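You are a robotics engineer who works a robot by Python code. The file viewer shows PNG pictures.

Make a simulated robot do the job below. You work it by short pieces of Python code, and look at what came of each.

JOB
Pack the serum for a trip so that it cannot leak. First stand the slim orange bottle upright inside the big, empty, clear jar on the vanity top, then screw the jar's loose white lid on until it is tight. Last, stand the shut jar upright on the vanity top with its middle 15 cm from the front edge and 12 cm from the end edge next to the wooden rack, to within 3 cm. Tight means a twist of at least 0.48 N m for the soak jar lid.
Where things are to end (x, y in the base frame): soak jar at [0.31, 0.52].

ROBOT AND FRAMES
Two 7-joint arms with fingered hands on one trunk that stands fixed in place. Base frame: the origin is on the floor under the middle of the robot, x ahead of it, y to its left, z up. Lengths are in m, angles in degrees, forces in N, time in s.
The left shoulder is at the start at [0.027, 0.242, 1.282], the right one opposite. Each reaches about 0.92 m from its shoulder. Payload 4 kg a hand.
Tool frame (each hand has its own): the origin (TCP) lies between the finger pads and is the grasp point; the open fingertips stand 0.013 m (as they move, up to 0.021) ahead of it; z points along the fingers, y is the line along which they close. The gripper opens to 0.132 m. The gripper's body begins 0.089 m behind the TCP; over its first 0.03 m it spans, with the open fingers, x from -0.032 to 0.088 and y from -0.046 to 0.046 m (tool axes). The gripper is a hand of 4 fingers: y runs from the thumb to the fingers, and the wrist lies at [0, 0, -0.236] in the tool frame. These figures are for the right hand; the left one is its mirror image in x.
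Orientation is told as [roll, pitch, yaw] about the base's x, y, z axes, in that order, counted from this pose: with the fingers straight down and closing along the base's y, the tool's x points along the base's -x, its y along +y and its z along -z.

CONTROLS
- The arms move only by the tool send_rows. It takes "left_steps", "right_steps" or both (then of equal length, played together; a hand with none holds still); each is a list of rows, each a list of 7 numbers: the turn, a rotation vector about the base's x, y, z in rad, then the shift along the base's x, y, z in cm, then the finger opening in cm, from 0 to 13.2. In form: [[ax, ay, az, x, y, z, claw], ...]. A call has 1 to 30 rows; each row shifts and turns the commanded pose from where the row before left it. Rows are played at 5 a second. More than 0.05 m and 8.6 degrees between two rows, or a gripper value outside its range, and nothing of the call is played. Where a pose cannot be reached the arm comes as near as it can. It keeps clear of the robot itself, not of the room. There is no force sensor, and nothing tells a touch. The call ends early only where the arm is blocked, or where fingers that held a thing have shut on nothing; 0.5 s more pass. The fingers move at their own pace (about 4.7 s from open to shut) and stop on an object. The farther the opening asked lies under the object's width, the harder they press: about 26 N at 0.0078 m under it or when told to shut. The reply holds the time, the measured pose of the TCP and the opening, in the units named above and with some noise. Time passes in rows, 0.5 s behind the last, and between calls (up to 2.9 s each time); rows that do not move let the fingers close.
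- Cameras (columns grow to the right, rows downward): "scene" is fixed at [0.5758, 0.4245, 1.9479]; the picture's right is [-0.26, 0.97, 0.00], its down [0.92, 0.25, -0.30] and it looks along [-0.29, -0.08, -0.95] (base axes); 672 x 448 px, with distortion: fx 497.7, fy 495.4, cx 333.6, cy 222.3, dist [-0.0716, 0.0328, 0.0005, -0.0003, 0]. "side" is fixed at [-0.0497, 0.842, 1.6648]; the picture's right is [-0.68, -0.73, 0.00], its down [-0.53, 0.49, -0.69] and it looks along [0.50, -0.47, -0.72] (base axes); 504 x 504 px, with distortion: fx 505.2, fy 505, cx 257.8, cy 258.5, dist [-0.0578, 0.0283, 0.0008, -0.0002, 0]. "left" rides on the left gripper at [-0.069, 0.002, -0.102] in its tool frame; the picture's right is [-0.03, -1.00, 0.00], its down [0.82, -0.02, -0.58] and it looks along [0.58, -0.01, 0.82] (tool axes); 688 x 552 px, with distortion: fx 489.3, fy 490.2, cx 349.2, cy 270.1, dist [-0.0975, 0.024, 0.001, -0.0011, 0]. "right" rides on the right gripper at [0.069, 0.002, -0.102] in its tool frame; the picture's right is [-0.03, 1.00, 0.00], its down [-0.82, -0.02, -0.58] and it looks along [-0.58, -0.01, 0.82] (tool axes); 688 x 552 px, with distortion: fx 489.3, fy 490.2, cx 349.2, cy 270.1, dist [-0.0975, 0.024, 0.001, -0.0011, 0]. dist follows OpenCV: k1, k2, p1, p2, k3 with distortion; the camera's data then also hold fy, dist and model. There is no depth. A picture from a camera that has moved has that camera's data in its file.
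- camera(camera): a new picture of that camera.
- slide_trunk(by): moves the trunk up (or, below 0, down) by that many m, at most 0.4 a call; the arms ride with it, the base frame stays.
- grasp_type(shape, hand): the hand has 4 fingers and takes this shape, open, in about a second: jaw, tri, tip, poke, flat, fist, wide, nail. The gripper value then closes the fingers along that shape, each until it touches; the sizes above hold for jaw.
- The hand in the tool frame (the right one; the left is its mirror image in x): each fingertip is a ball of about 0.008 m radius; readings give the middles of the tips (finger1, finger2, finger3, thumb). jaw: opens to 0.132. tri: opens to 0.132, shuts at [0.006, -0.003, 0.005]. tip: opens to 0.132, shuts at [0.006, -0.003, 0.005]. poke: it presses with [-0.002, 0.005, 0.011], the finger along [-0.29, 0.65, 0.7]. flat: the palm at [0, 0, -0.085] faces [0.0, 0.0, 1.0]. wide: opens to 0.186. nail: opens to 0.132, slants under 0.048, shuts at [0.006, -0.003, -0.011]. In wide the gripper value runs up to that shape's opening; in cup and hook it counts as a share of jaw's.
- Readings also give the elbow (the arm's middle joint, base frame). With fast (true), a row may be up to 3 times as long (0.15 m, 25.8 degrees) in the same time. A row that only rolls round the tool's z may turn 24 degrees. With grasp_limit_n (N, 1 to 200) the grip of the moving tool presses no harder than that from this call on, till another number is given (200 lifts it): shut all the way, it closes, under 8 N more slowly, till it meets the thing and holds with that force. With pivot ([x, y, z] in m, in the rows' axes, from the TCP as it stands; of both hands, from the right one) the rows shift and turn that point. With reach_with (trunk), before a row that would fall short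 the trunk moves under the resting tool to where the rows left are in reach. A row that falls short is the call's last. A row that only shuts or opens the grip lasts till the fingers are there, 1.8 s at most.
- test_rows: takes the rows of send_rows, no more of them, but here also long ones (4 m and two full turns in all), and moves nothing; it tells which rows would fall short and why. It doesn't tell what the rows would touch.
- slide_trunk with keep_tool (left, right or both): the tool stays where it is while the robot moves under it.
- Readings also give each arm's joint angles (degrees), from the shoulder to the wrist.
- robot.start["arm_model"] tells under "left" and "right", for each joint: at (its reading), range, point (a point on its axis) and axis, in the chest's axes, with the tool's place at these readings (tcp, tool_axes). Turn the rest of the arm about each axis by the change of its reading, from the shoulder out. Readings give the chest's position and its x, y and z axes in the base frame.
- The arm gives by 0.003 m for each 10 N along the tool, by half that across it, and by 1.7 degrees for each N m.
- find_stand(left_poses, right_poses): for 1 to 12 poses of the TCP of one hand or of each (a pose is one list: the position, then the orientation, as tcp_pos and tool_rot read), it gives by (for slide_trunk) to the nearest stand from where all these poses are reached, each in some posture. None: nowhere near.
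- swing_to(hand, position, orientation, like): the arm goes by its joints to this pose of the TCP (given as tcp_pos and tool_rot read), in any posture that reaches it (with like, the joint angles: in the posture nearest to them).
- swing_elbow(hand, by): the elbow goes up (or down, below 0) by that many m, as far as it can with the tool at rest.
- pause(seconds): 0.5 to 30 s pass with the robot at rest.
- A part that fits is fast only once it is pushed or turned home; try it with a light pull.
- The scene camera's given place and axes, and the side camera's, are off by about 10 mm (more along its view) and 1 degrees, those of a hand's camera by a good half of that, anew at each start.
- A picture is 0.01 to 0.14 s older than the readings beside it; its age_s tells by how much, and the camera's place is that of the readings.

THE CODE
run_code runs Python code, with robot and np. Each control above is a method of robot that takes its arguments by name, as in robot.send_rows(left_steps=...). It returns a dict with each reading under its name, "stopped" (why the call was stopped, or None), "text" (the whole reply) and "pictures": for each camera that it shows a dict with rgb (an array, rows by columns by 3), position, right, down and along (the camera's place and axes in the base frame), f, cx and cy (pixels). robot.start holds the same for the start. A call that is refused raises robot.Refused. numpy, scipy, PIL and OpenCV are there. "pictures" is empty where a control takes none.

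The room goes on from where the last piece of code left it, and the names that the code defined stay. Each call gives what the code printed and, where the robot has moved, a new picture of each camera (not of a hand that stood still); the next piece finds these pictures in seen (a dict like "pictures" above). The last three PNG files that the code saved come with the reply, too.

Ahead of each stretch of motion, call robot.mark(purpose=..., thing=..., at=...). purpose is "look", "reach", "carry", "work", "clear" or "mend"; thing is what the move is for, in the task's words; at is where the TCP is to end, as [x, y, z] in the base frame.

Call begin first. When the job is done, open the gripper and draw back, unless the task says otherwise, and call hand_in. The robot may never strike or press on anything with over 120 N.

Request:
begin()

```text
The code runs in /workdir/runs/start0.
time: 0.0
left_tcp_pos: [0.3582, 0.4791, 1.1787]
left_tool_rot: [0.0, -0.1, 0.1]
left_finger_gap: 0.132
left_shape: jaw
left_fingertips: [[-0.018, 0.0746, 0.0056], [0.0176, 0.0738, 0.0053], [0.0184, -0.0738, 0.0048], [-0.0177, -0.0738, 0.0051]]
left_joint angles: [55.7, 83.9, -28.4, 112.7, -82.9, 115.3, -61.6]
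left_elbow: [0.0836, 0.5918, 1.2747]
right_tcp_pos: [0.5436, 0.0144, 1.1714]
right_tool_rot: [0.0, 0.0, 0.1]
right_finger_gap: 0.1319
right_shape: jaw
right_fingertips: [[0.0178, 0.0742, 0.0051], [-0.0178, 0.0739, 0.0049], [-0.0179, -0.0735, 0.0048], [0.0182, -0.0738, 0.005]]
right_joint angles: [88.1, 3.8, -61.6, 70.8, 76.6, -115.2, -26.8]
right_elbow: [0.3808, -0.2409, 1.2782]
trunk travel left (down, up): [-0.508, 0.247]
chest position: [0.0068, -0.0006, 1.2821]
chest axes: [[0.9997, -0.0002, -0.0259], [0.0002, 1.0, -0.0001], [0.0259, 0.0001, 0.9997]]
at 0 s; pictures: scene, right, left, side
```

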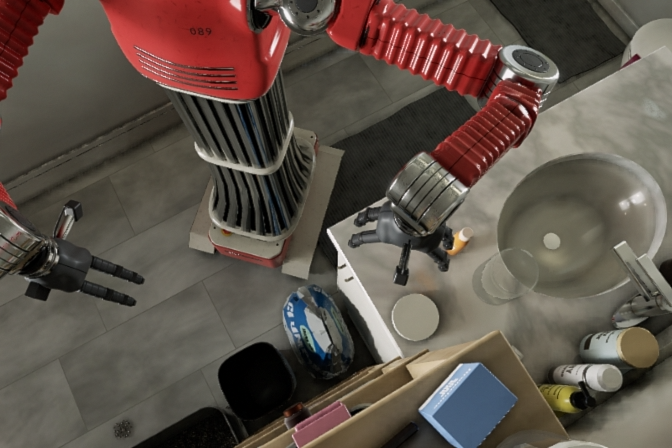

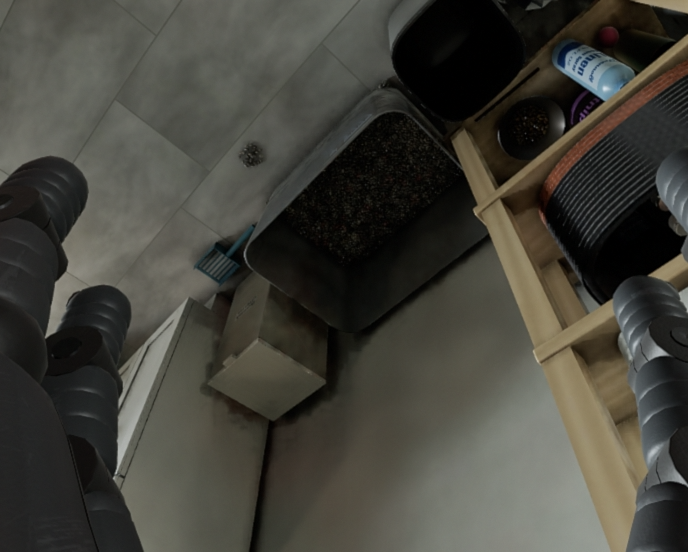

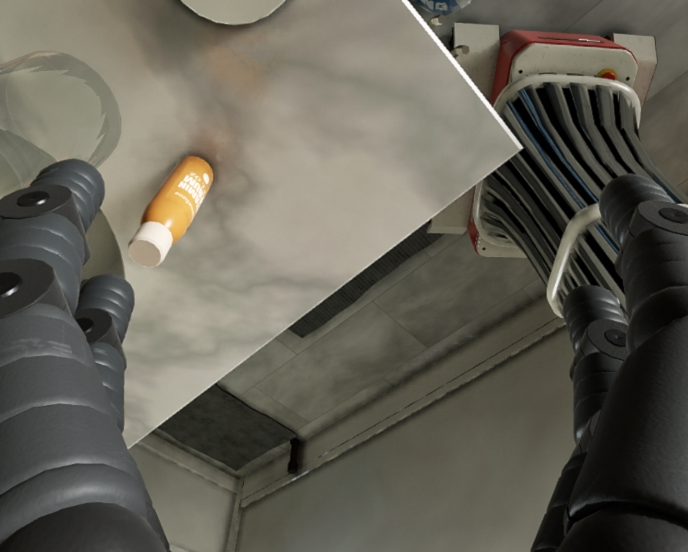

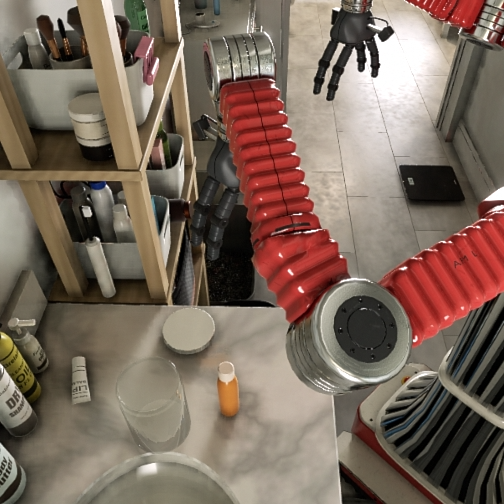

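```python
import cv2, json
from PIL import Image
S=robot.start
print(S.keys())
for k,p in S['pictures'].items():
    print(k,{a:(b if a!='rgb' else b.shape) for a,b in p.items()})
print(json.dumps(S['arm_model'],default=str))
def crop(p,x0,y0,x1,y1,s,name,grid=True,step=20):
    im=np.array(p['rgb'] if isinstance(p,dict) else p)[y0:y1,x0:x1]
    im=cv2.resize(im,None,fx=s,fy=s,interpolation=cv2.INTER_CUBIC)
    if grid:
        for x in range((x0+step-1)//step*step,x1,step):
            X=int((x-x0+0.5)*s); cv2.line(im,(X,0),(X,8),(255,255,0),1); cv2.putText(im,str(x),(X-10,20),0,0.4,(255,255,0),1)
        for y in range((y0+step-1)//step*step,y1,step):
            Y=int((y-y0+0.5)*s); cv2.line(im,(0,Y),(8,Y),(255,255,0),1); cv2.putText(im,str(y),(10,Y+4),0,0.4,(255,255,0),1)
    Image.fromarray(im).save(name)
P0=S['pictures']
crop(P0['scene'],310,170,590,390,4,'a.png')
crop(P0['side'],60,280,360,504,4,'b.png')
crop(P0['left'],0,0,344,290,3,'c.png')
```

```text
dict_keys(['stopped', 'text', 'time', 'left_tcp_pos', 'left_tool_rot', 'left_finger_gap', 'left_shape', 'left_fingertips', 'left_joint angles', 'left_elbow', 'right_tcp_pos', 'right_tool_rot', 'right_finger_gap', 'right_shape', 'right_fingertips', 'right_joint angles', 'right_elbow', 'trunk travel left (down, up)', 'chest position', 'chest axes', 'pictures', 'arm_model'])
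scene {'position': array([0.5758, 0.4245, 1.9479]), 'right': array([-0.2593,  0.9658,  0.    ]), 'down': array([ 0.9216,  0.2474, -0.299 ]), 'along': array([-0.2887, -0.0775, -0.9543]), 'f': 497.7, 'cx': 333.6, 'cy': 222.3, 'fy': 495.4, 'dist': array([-0.0716,  0.0328,  0.0005, -0.0003,  0.    ]), 'model': 'radial', 'age_s': 0.07, 'rgb': (448, 672, 3)}
right {'position': array([0.4752, 0.0172, 1.2733]), 'right': array([ 2.610e-02,  9.997e-01, -7.000e-04]), 'down': array([ 0.8161, -0.0209,  0.5775]), 'along': array([ 0.5773, -0.0157, -0.8164]), 'f': 489.3, 'cx': 349.2, 'cy': 270.1, 'fy': 490.2, 'dist': array([-0.0975,  0.024 ,  0.001 , -0.0011,  0.    ]), 'model': 'radial', 'age_s': 0.063, 'rgb': (552, 688, 3)}
left {'position': array([0.428 , 0.4807, 1.2787]), 'right': array([ 0.0247, -0.9997, -0.0011]), 'down': array([-0.8159, -0.0209,  0.5778]), 'along': array([-0.5777, -0.0134, -0.8161]), 'f': 489.3, 'cx': 349.2, 'cy': 270.1, 'fy': 490.2, 'dist': array([-0.0975,  0.024 ,  0.001 , -0.0011,  0.    ]), 'model': 'radial', 'age_s': 0.069, 'rgb': (552, 688, 3)}
side {'position': array([-0.0497,  0.842 ,  1.6648]), 'right': array([-0.6815, -0.7318,  0.    ]), 'down': array([-0.5298,  0.4934, -0.6898]), 'along': array([ 0.5048, -0.4701, -0.724 ]), 'f': 505.2, 'cx': 257.8, 'cy': 258.5, 'fy': 505.0, 'dist': array([-0.0578,  0.0283,  0.0008, -0.0002,  0.    ]), 'model': 'radial', 'age_s': 0.087, 'rgb': (504, 504, 3)}
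{"left": {"at": [55.66, 83.93, -28.42, 112.67, -82.94, 115.27, -61.63], "range": [[-66.0, 170.0], [-23.0, 147.0], [-147.0, 147.0], [2.0, 144.0], [-164.0, 164.0], [-115.0, 115.0], [-172.0, 172.0]], "point": [[0.019, 0.1703, 0.0015], [0.019, 0.2423, 0.0015], [0.0282, 0.3478, -0.0048], [0.0772, 0.5924, -0.0053], [0.1721, 0.5752, 0.0451], [0.3462, 0.4798, 0.1444], [0.3477, 0.4798, 0.0894]], "axis": [[0.0, -1.0, -0.0001], [0.5635, -0.0001, 0.8261], [-0.0873, -0.9944, 0.0595], [0.4543, -0.0929, -0.886], [-0.7844, 0.4297, -0.4473], [0.4749, 0.8799, 0.0125], [-0.026, -0.0002, 0.9997]], "slides": [false, false, false, false, false, false, false], "tcp": [0.3524, 0.4799, -0.0918], "tool_axes": [[-0.9997, 0.0, -0.026], [0.0, 1.0, 0.0002], [0.026, 0.0002, -0.9997]]}, "right": {"at": [88.15, 3.8, -61.65, 70.84, 76.65, -115.2, -26.79], "range": [[-66.0, 170.0], [-23.0, 147.0], [-147.0, 147.0], [2.0, 144.0], [-164.0, 164.0], [-115.0, 115.0], [-172.0, 172.0]], "point": [[0.019, -0.1705, 0.0015], [0.019, -0.2425, 0.0015], [0.1248, -0.2495, -0.0019], [0.3739, -0.2388, 0.0049], [0.4436, -0.1653, 0.0448], [0.5316, 0.014, 0.1416], [0.5331, 0.014, 0.0866]], "axis": [[0.0, -1.0, -0.0001], [-0.0316, 0.0001, -0.9995], [0.9973, -0.0663, -0.0315], [-0.0037, -0.4739, 0.8806], [0.3966, 0.8077, 0.4363], [0.8923, -0.4508, 0.0234], [0.0262, 0.0, -0.9997]], "slides": [false, false, false, false, false, false, false], "tcp": [0.5378, 0.014, -0.0946], "tool_axes": [[-0.9997, 0.0001, -0.0262], [0.0001, 1.0, 0.0], [0.0262, 0.0, -0.9997]]}}
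at 0 s; pictures: a.png, b.png, c.png
```

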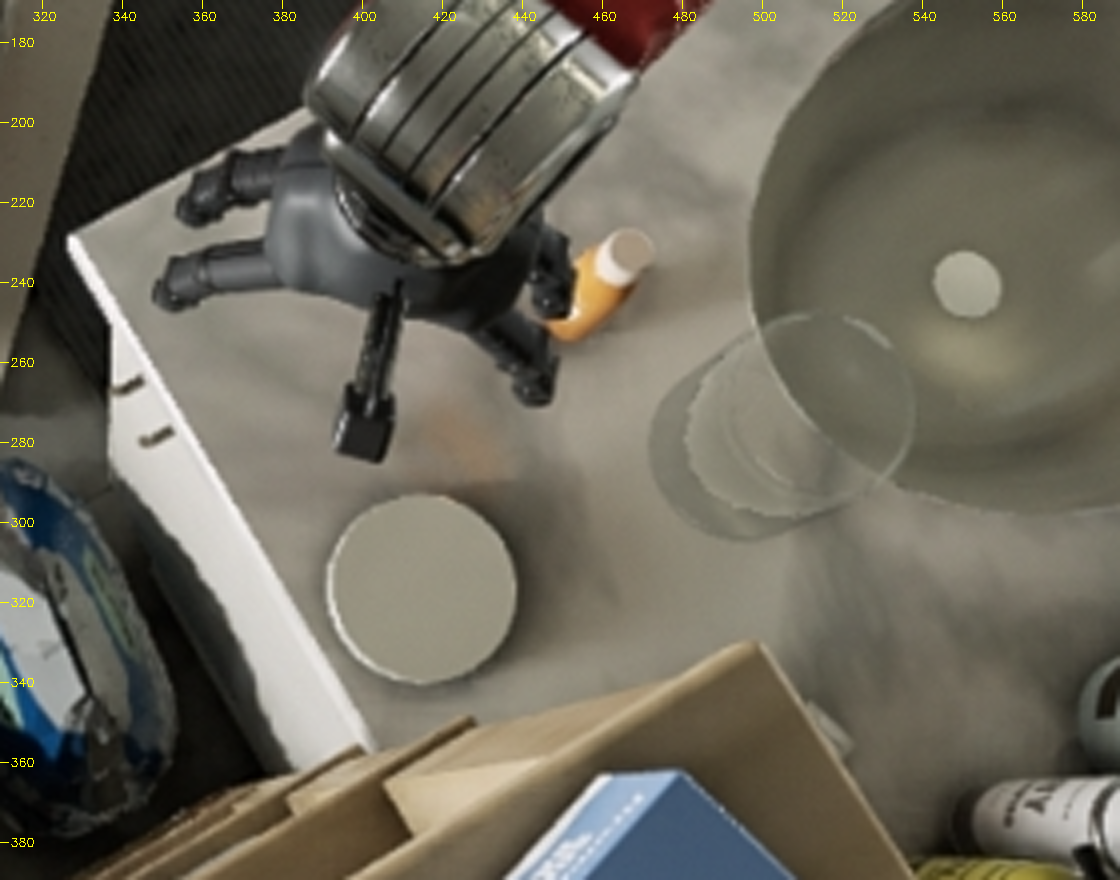

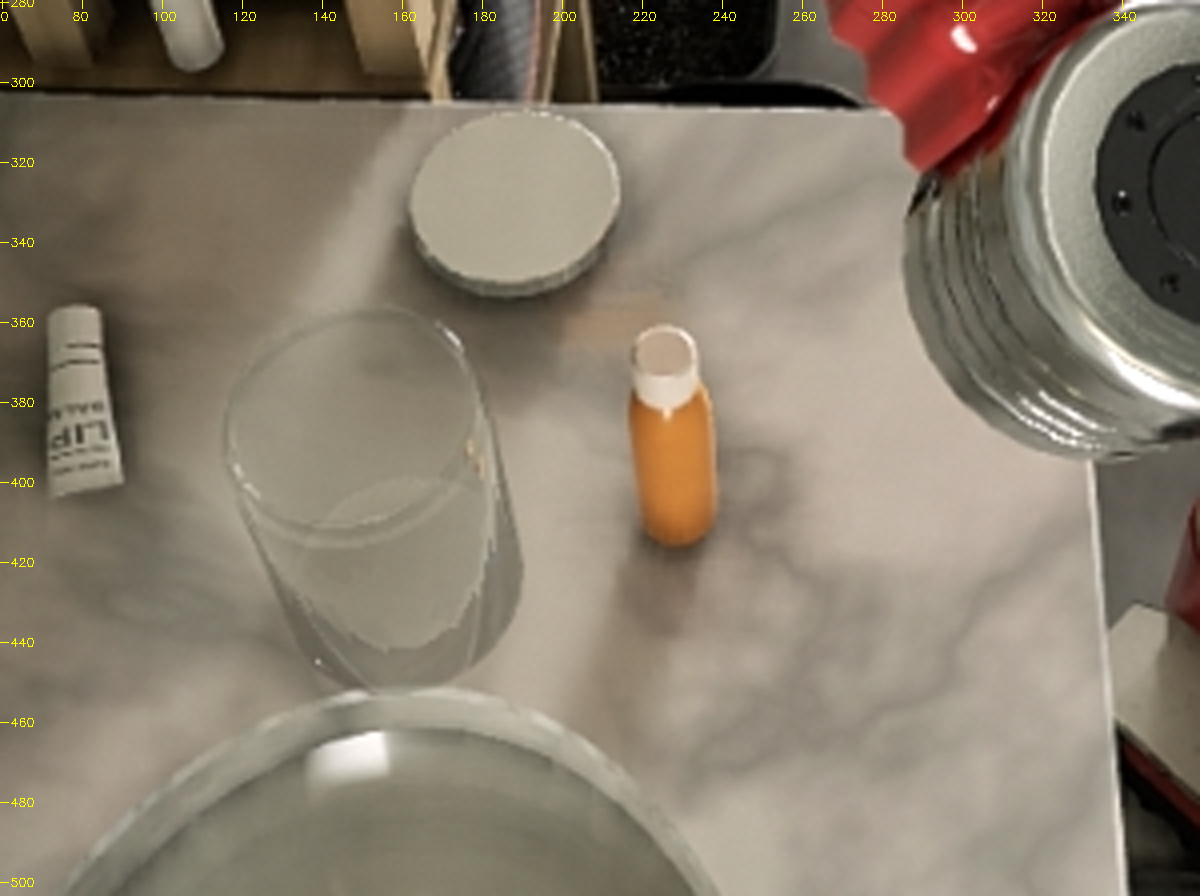

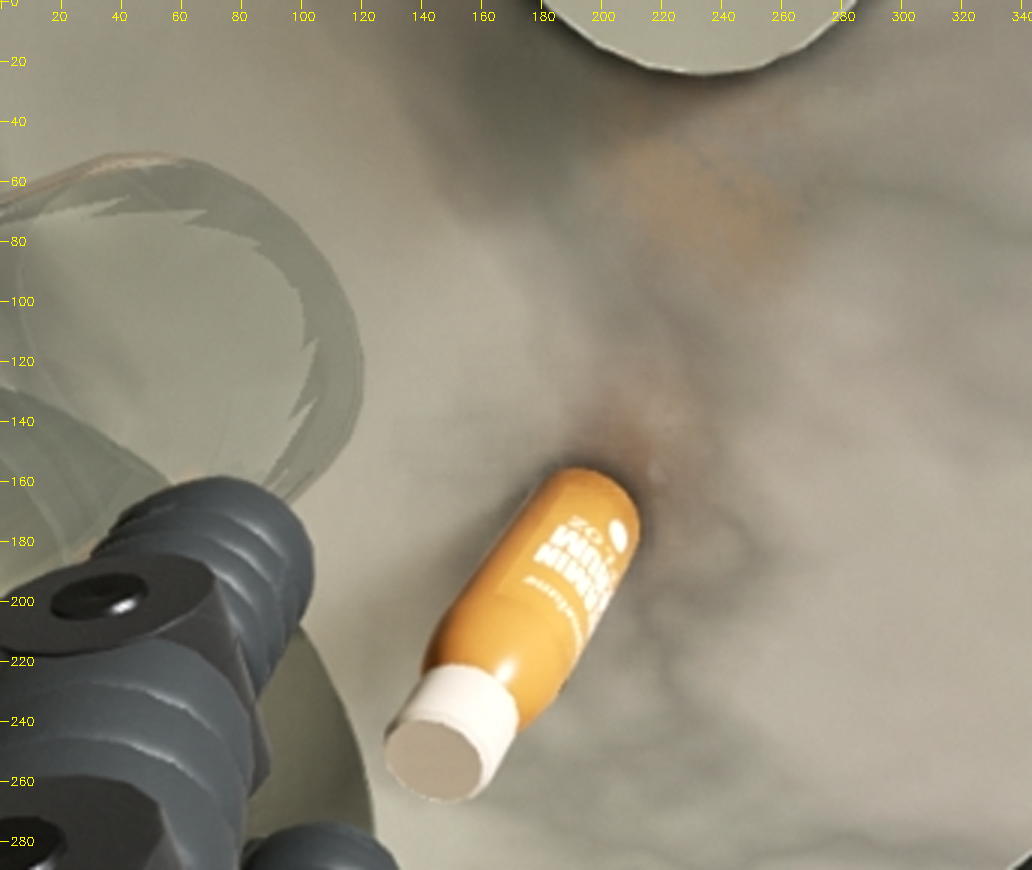

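```python
from scipy.spatial.transform import Rotation as Rot
from scipy.optimize import least_squares
np.set_printoptions(precision=4,suppress=True,linewidth=160)
def K(p): return np.array([[p['f'],0,p['cx']],[0,p['fy'],p['cy']],[0,0,1.]])
def RC(p):
    R=np.array([p['right'],p['down'],p['along']],float)
    u,s,v=np.linalg.svd(R); return u@v
def ray(p,uv):
    n=cv2.undistortPointsIter(np.array(uv,float).reshape(-1,1,2),K(p),np.array(p['dist']),None,None,(3,50,1e-9)).reshape(-1,2)
    d=np.c_[n,np.ones(len(n))]@RC(p)
    d/=np.linalg.norm(d,axis=1)[:,None]
    return d[0] if np.ndim(uv)==1 else d
def proj(p,X):
    X=np.array(X,float); c=(X.reshape(-1,3)-p['position'])@RC(p).T
    uv=cv2.projectPoints(c,np.zeros(3),np.zeros(3),K(p),np.array(p['dist']))[0].reshape(-1,2)
    return uv[0] if X.ndim==1 else uv
def onz(p,uv,z):
    d=ray(p,uv); t=(z-p['position'][2])/d[...,2]
    return p['position']+d*np.array(t)[...,None]
def tri(obs):
    A=np.zeros((3,3));b=np.zeros(3)
    for p,uv in obs:
        d=ray(p,uv);M=np.eye(3)-np.outer(d,d);A+=M;b+=M@p['position']
    X=np.linalg.solve(A,b)
    return X,[np.round(proj(p,X)-uv,1) for p,uv in obs]
sc,sd,lf,rt=P0['scene'],P0['side'],P0['left'],P0['right']
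print('cap',tri([(sc,(466.7,232)),(sd,(225.5,367)),(lf,(144.3,253))]))
print('lid',tri([(sc,(415,316.5)),(sd,(188.3,328.5))]))
print('jar top',tri([(sc,(511,272.5)),(sd,(147.5,384))]))
print('corner',tri([(sc,(327.5,229)),(lf,(522,149))]))
def avg(cam,n=8):
    ps=[robot.camera(camera=cam)['pictures'][cam] for i in range(n)]
    q=dict(ps[-1]); q['rgb']=np.clip(np.mean([p['rgb'].astype(float) for p in ps],0)+.5,0,255).astype(np.uint8)
    for k in ['position','right','down','along']: q[k]=np.mean([p[k] for p in ps],0)
    return q
r=robot.camera(camera='scene'); print(r['text'])
crop(P0['scene'],0,0,672,448,2,'a.png',step=50)
crop(P0['side'],0,0,504,504,2.4,'b.png',step=50)
crop(P0['right'],0,0,688,552,2,'c.png',step=50)
```

```text
cap (array([0.2594, 0.6062, 1.032 ]), [array([0.9, 4.4]), array([5.8, 0.2]), array([-4.7,  4.8])])
lid (array([0.4224, 0.562 , 0.9208]), [array([2.9, 3. ]), array([ 4.6, -0.6])])
jar top (array([0.3126, 0.7049, 1.0354]), [array([3.2, 2.7]), array([ 5.5, -0.7])])
corner (array([0.2736, 0.3276, 0.8773]), [array([-0.7,  1.1]), array([-1.4,  3.2])])
taken
at 0 s; pictures: a.png, b.png, c.png
```

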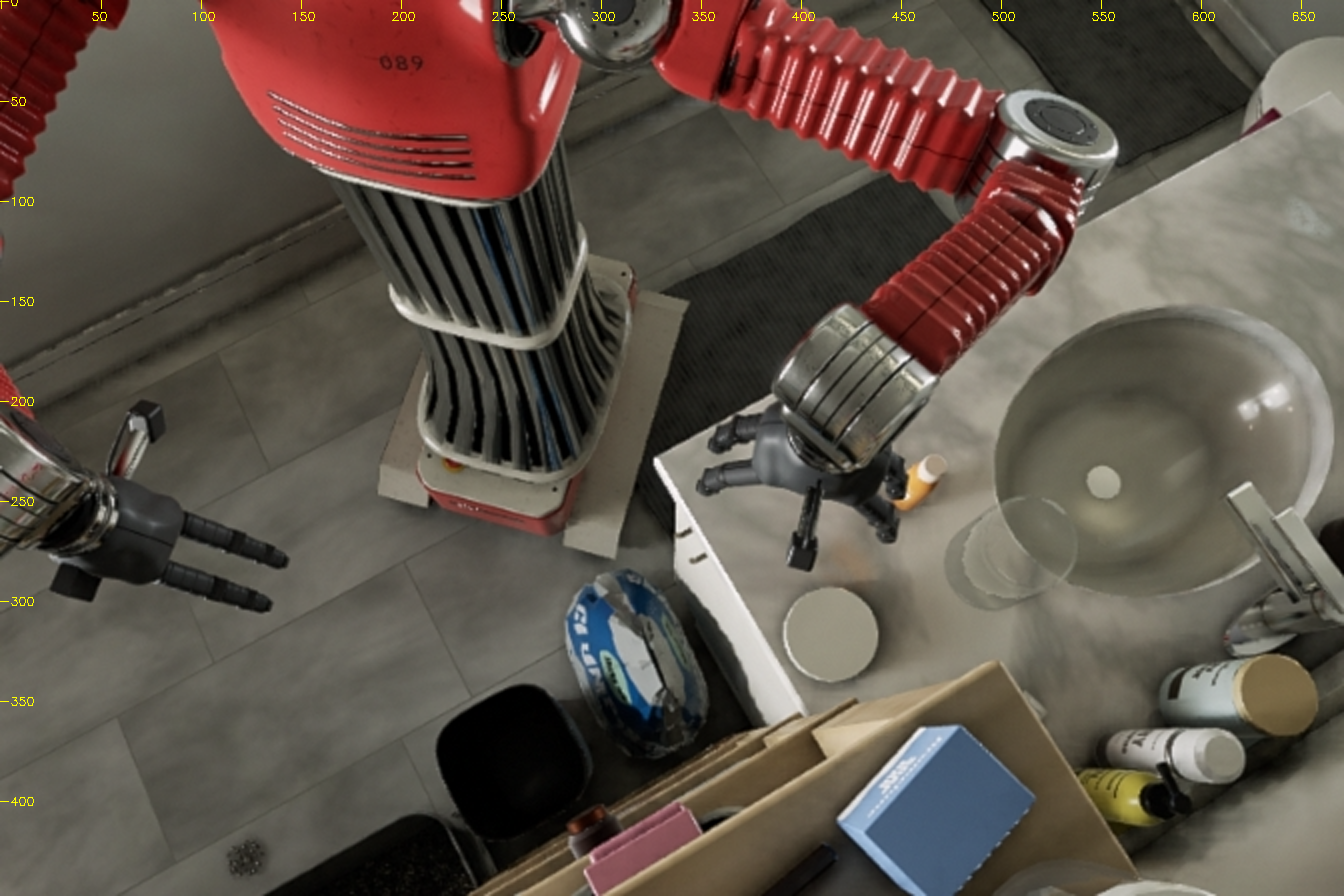

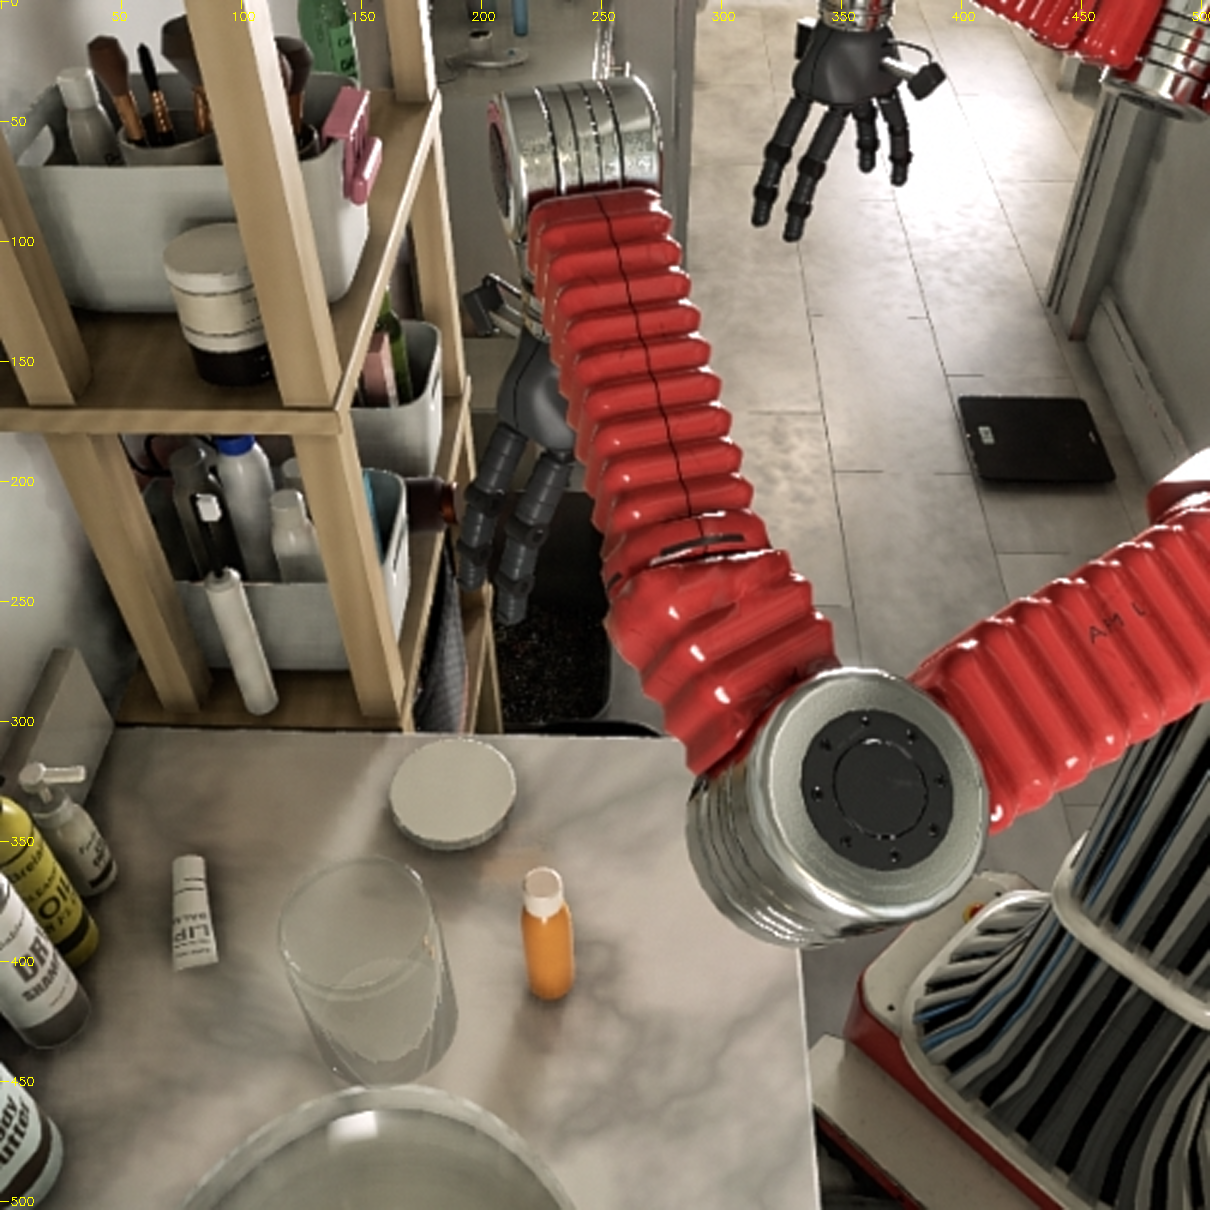

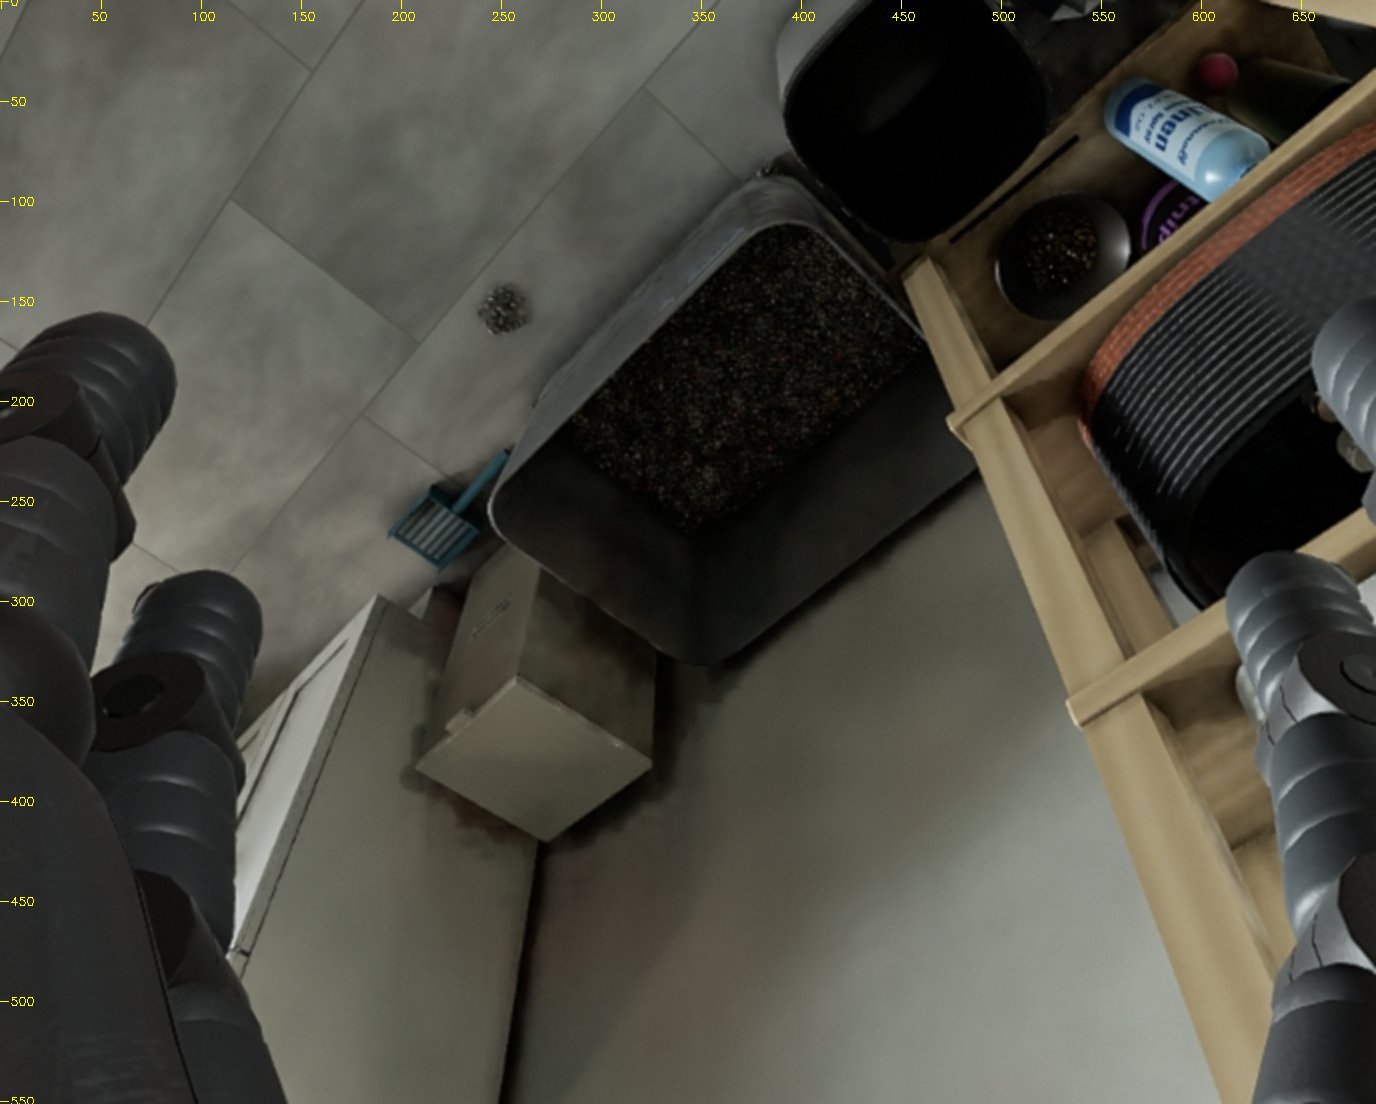

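```python
A0={c:avg(c,8) for c in ['scene','side','left','right']}
R0=np.diag([-1.,1,-1])
def rpy2R(rpy): return Rot.from_euler('xyz',rpy,degrees=True).as_matrix()@R0
def R2rpy(R): return Rot.from_matrix(R@R0).as_euler('xyz',degrees=True)
def pose(r,h): return np.array(r[h+'_tcp_pos'],float),rpy2R(r[h+'_tool_rot'])
def tips(r,h):
    p,R=pose(r,h); return p+np.array(r[h+'_fingertips'])@R.T
def view(p,x0,y0,x1,y1,s,name=None,pts=(),curves=(),step=20,gain=None):
    im=np.array(p['rgb'])[y0:y1,x0:x1]
    if gain is not None:
        im=np.clip((im.astype(float)-gain[0])*255/(gain[1]-gain[0]),0,255).astype(np.uint8)
    im=cv2.resize(im,None,fx=s,fy=s,interpolation=cv2.INTER_CUBIC)
    for x in range((x0+step-1)//step*step,x1,step):
        X=int((x-x0+0.5)*s); cv2.line(im,(X,0),(X,8),(255,255,0),1); cv2.putText(im,str(x),(X-10,20),0,0.4,(255,255,0),1)
    for y in range((y0+step-1)//step*step,y1,step):
        Y=int((y-y0+0.5)*s); cv2.line(im,(0,Y),(8,Y),(255,255,0),1); cv2.putText(im,str(y),(10,Y+4),0,0.4,(255,255,0),1)
    T=lambda uv:((np.array(uv)-[x0,y0]+0.5)*s-0.5)
    for uv in pts:
        q=T(uv); cv2.drawMarker(im,(int(round(q[0])),int(round(q[1]))),(0,255,0),cv2.MARKER_CROSS,7,1)
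    for c in curves:
        for q in T(c):
            if abs(q).max()<1e4: cv2.circle(im,(int(round(q[0])),int(round(q[1]))),1,(255,0,255),-1)
    if name: Image.fromarray(im).save(name)
    return im
def sph(p,X,r,n=24):
    d=X-p['position'];L=np.linalg.norm(d);d/=L;a=np.cross(d,[1,0.3,0]);a/=np.linalg.norm(a);b=np.cross(d,a)
    t=np.linspace(0,2*np.pi,n,endpoint=False)
    rr=r*L/np.sqrt(L*L-r*r)
    return proj(p,X+rr*(np.outer(np.cos(t),a)+np.outer(np.sin(t),b)))
def mont(ims,name,cols=2):
    h=max(i.shape[0] for i in ims);w=max(i.shape[1] for i in ims)
    rows=(len(ims)+cols-1)//cols
    M=np.zeros((rows*h,cols*w,3),np.uint8)
    for k,i in enumerate(ims): M[k//cols*h:k//cols*h+i.shape[0],k%cols*w:k%cols*w+i.shape[1]]=i
    Image.fromarray(M).save(name)
TL,TR=tips(S,'left'),tips(S,'right')
cs=lambda p,T:[sph(p,x,0.008) for x in T]
mont([view(A0['scene'],340,195,460,295,6,curves=cs(A0['scene'],TL),step=10),
      view(A0['scene'],50,230,170,330,6,curves=cs(A0['scene'],TR),step=10),
      view(A0['side'],150,180,270,280,6,curves=cs(A0['side'],TL),step=10,gain=(0,150)),
      view(A0['side'],290,20,410,120,6,curves=cs(A0['side'],TR),step=10)],'a.png')
view(A0['left'],0,0,688,552,2,'b.png',curves=cs(A0['left'],TL),step=50)
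view(A0['right'],0,0,688,552,2,'c.png',curves=cs(A0['right'],TR),step=50)
for c in ['scene','side']: print(c,proj(A0[c],TL),proj(A0[c],TR))
print(proj(A0['left'],TL),proj(A0['right'],TR))
```

```text
scene [[444.798  272.167 ]
 [448.6283 251.0581]
 [359.8146 227.9805]
 [354.3496 248.7549]] [[138.6497 287.3505]
 [130.3468 308.7344]
 [ 46.7781 284.5291]
 [ 55.6903 263.514 ]]
side [[201.1954 238.0299]
 [217.9645 250.8829]
 [293.8152 203.0487]
 [276.928  192.0606]] [[337.1648  92.7684]
 [323.9727  86.3269]
 [368.7559  64.4675]
 [382.1382  70.135 ]]
[[ 45.689  187.7292]
 [ 88.2136 302.0762]
 [602.9708 314.7972]
 [647.7411 202.7328]] [[645.2531 180.1486]
 [606.3405 295.0965]
 [ 93.9276 306.587 ]
 [ 47.3682 193.7468]]
at 0 s; pictures: a.png, b.png, c.png
```

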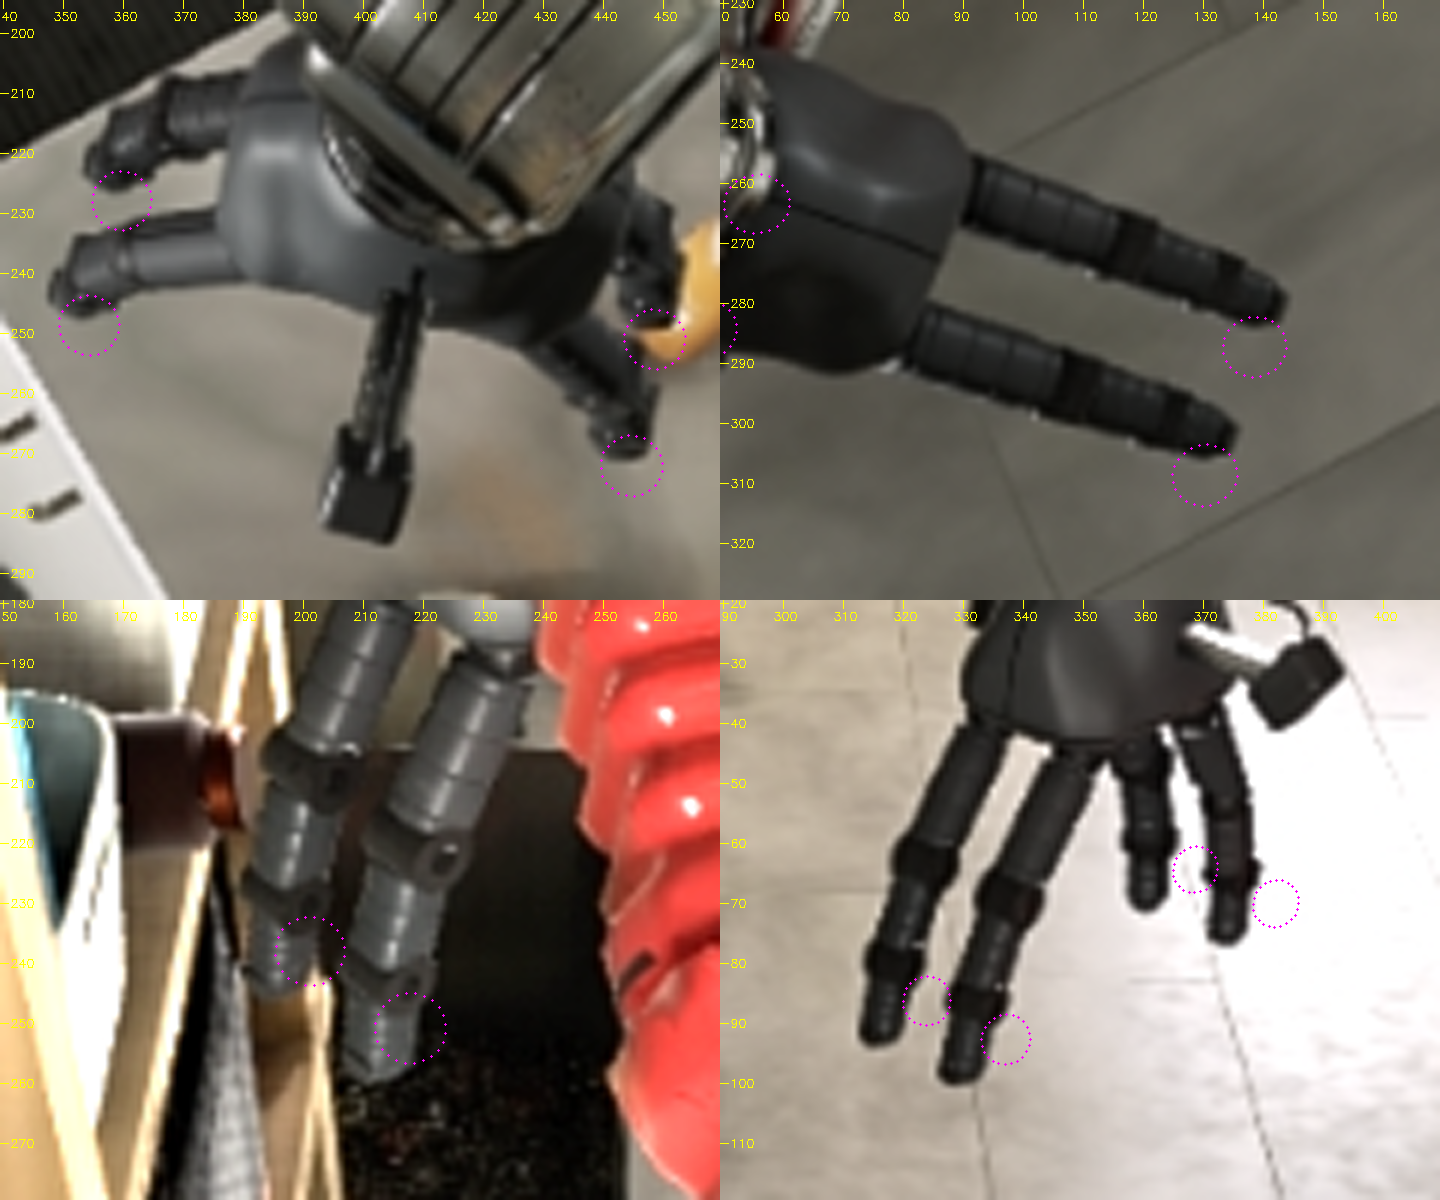

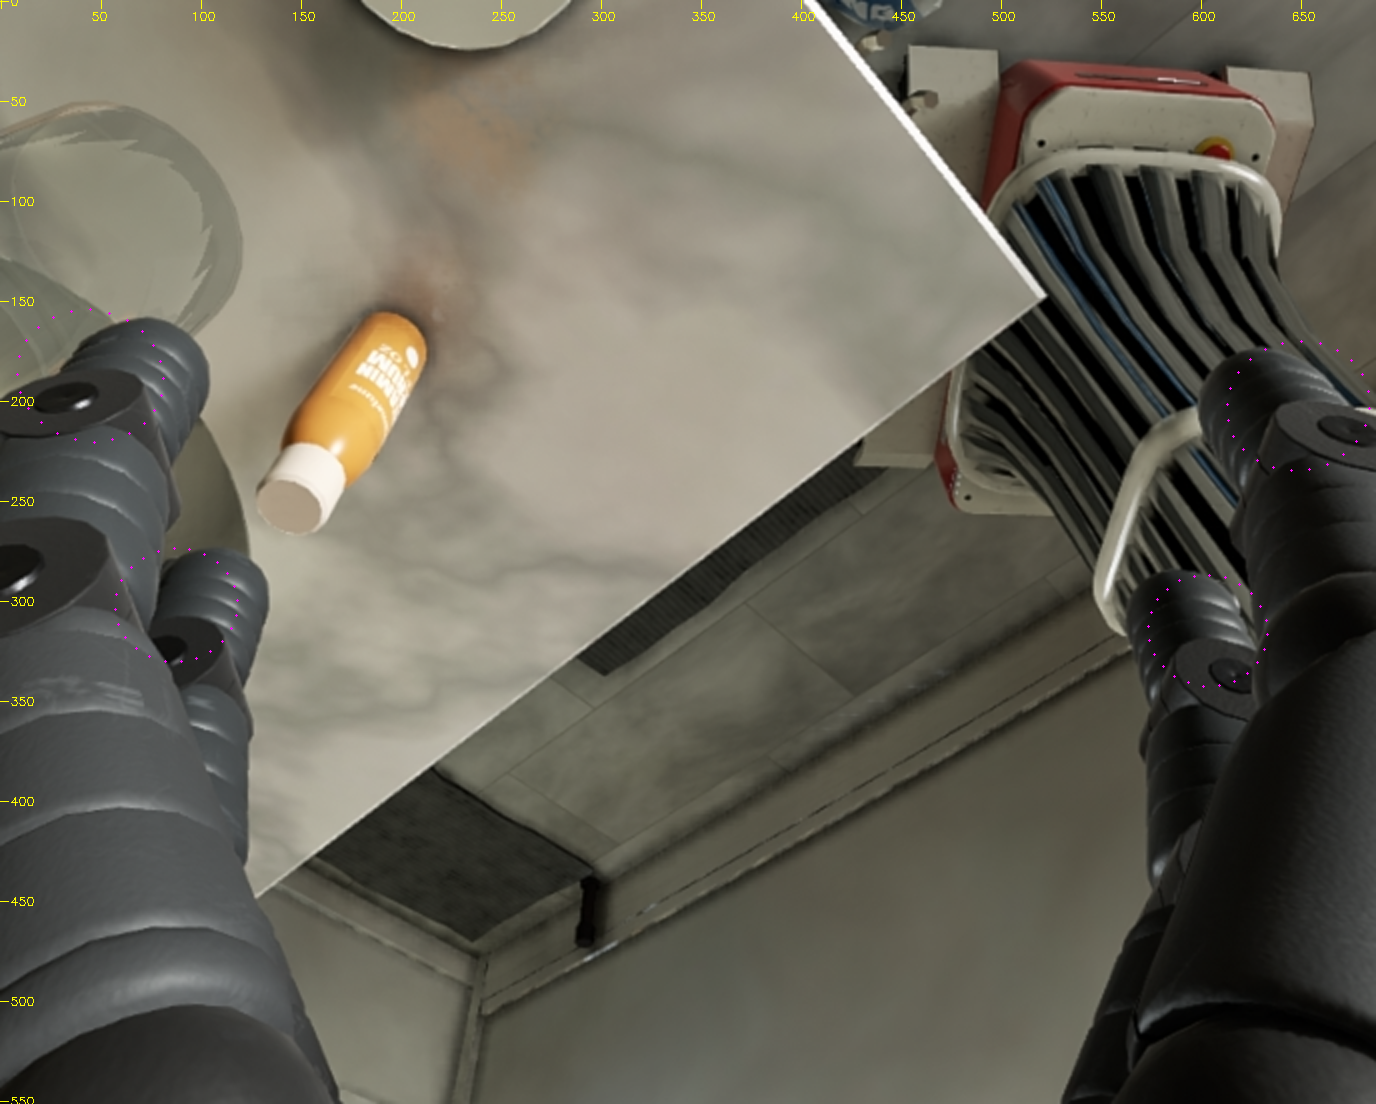

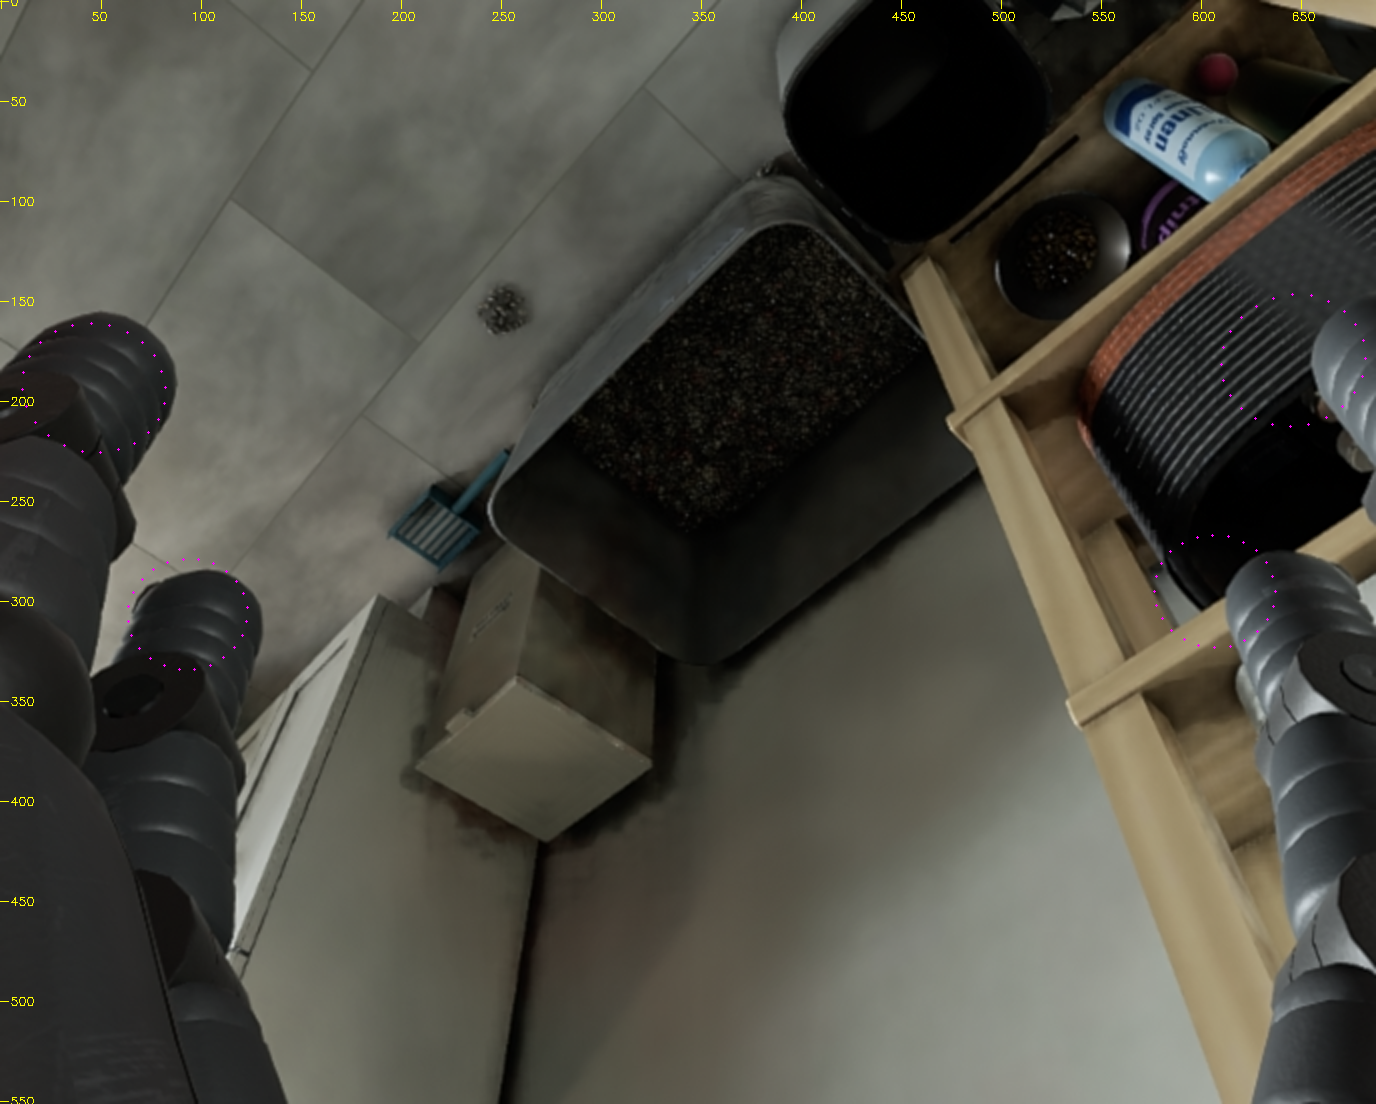

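```python
mont([view(A0['scene'],180,200,350,300,5,step=10),view(A0['left'],440,10,670,160,3.6,step=10),
      view(A0['scene'],100,390,220,448,6,step=10),view(A0['right'],220,120,300,190,6,step=10)],'a.png')
view(A0['scene'],230,310,600,448,4,'b.png',step=10)
view(A0['side'],90,0,290,320,4.5,'c.png',step=10)
```

```text
at 0 s; pictures: a.png, b.png, c.png
```

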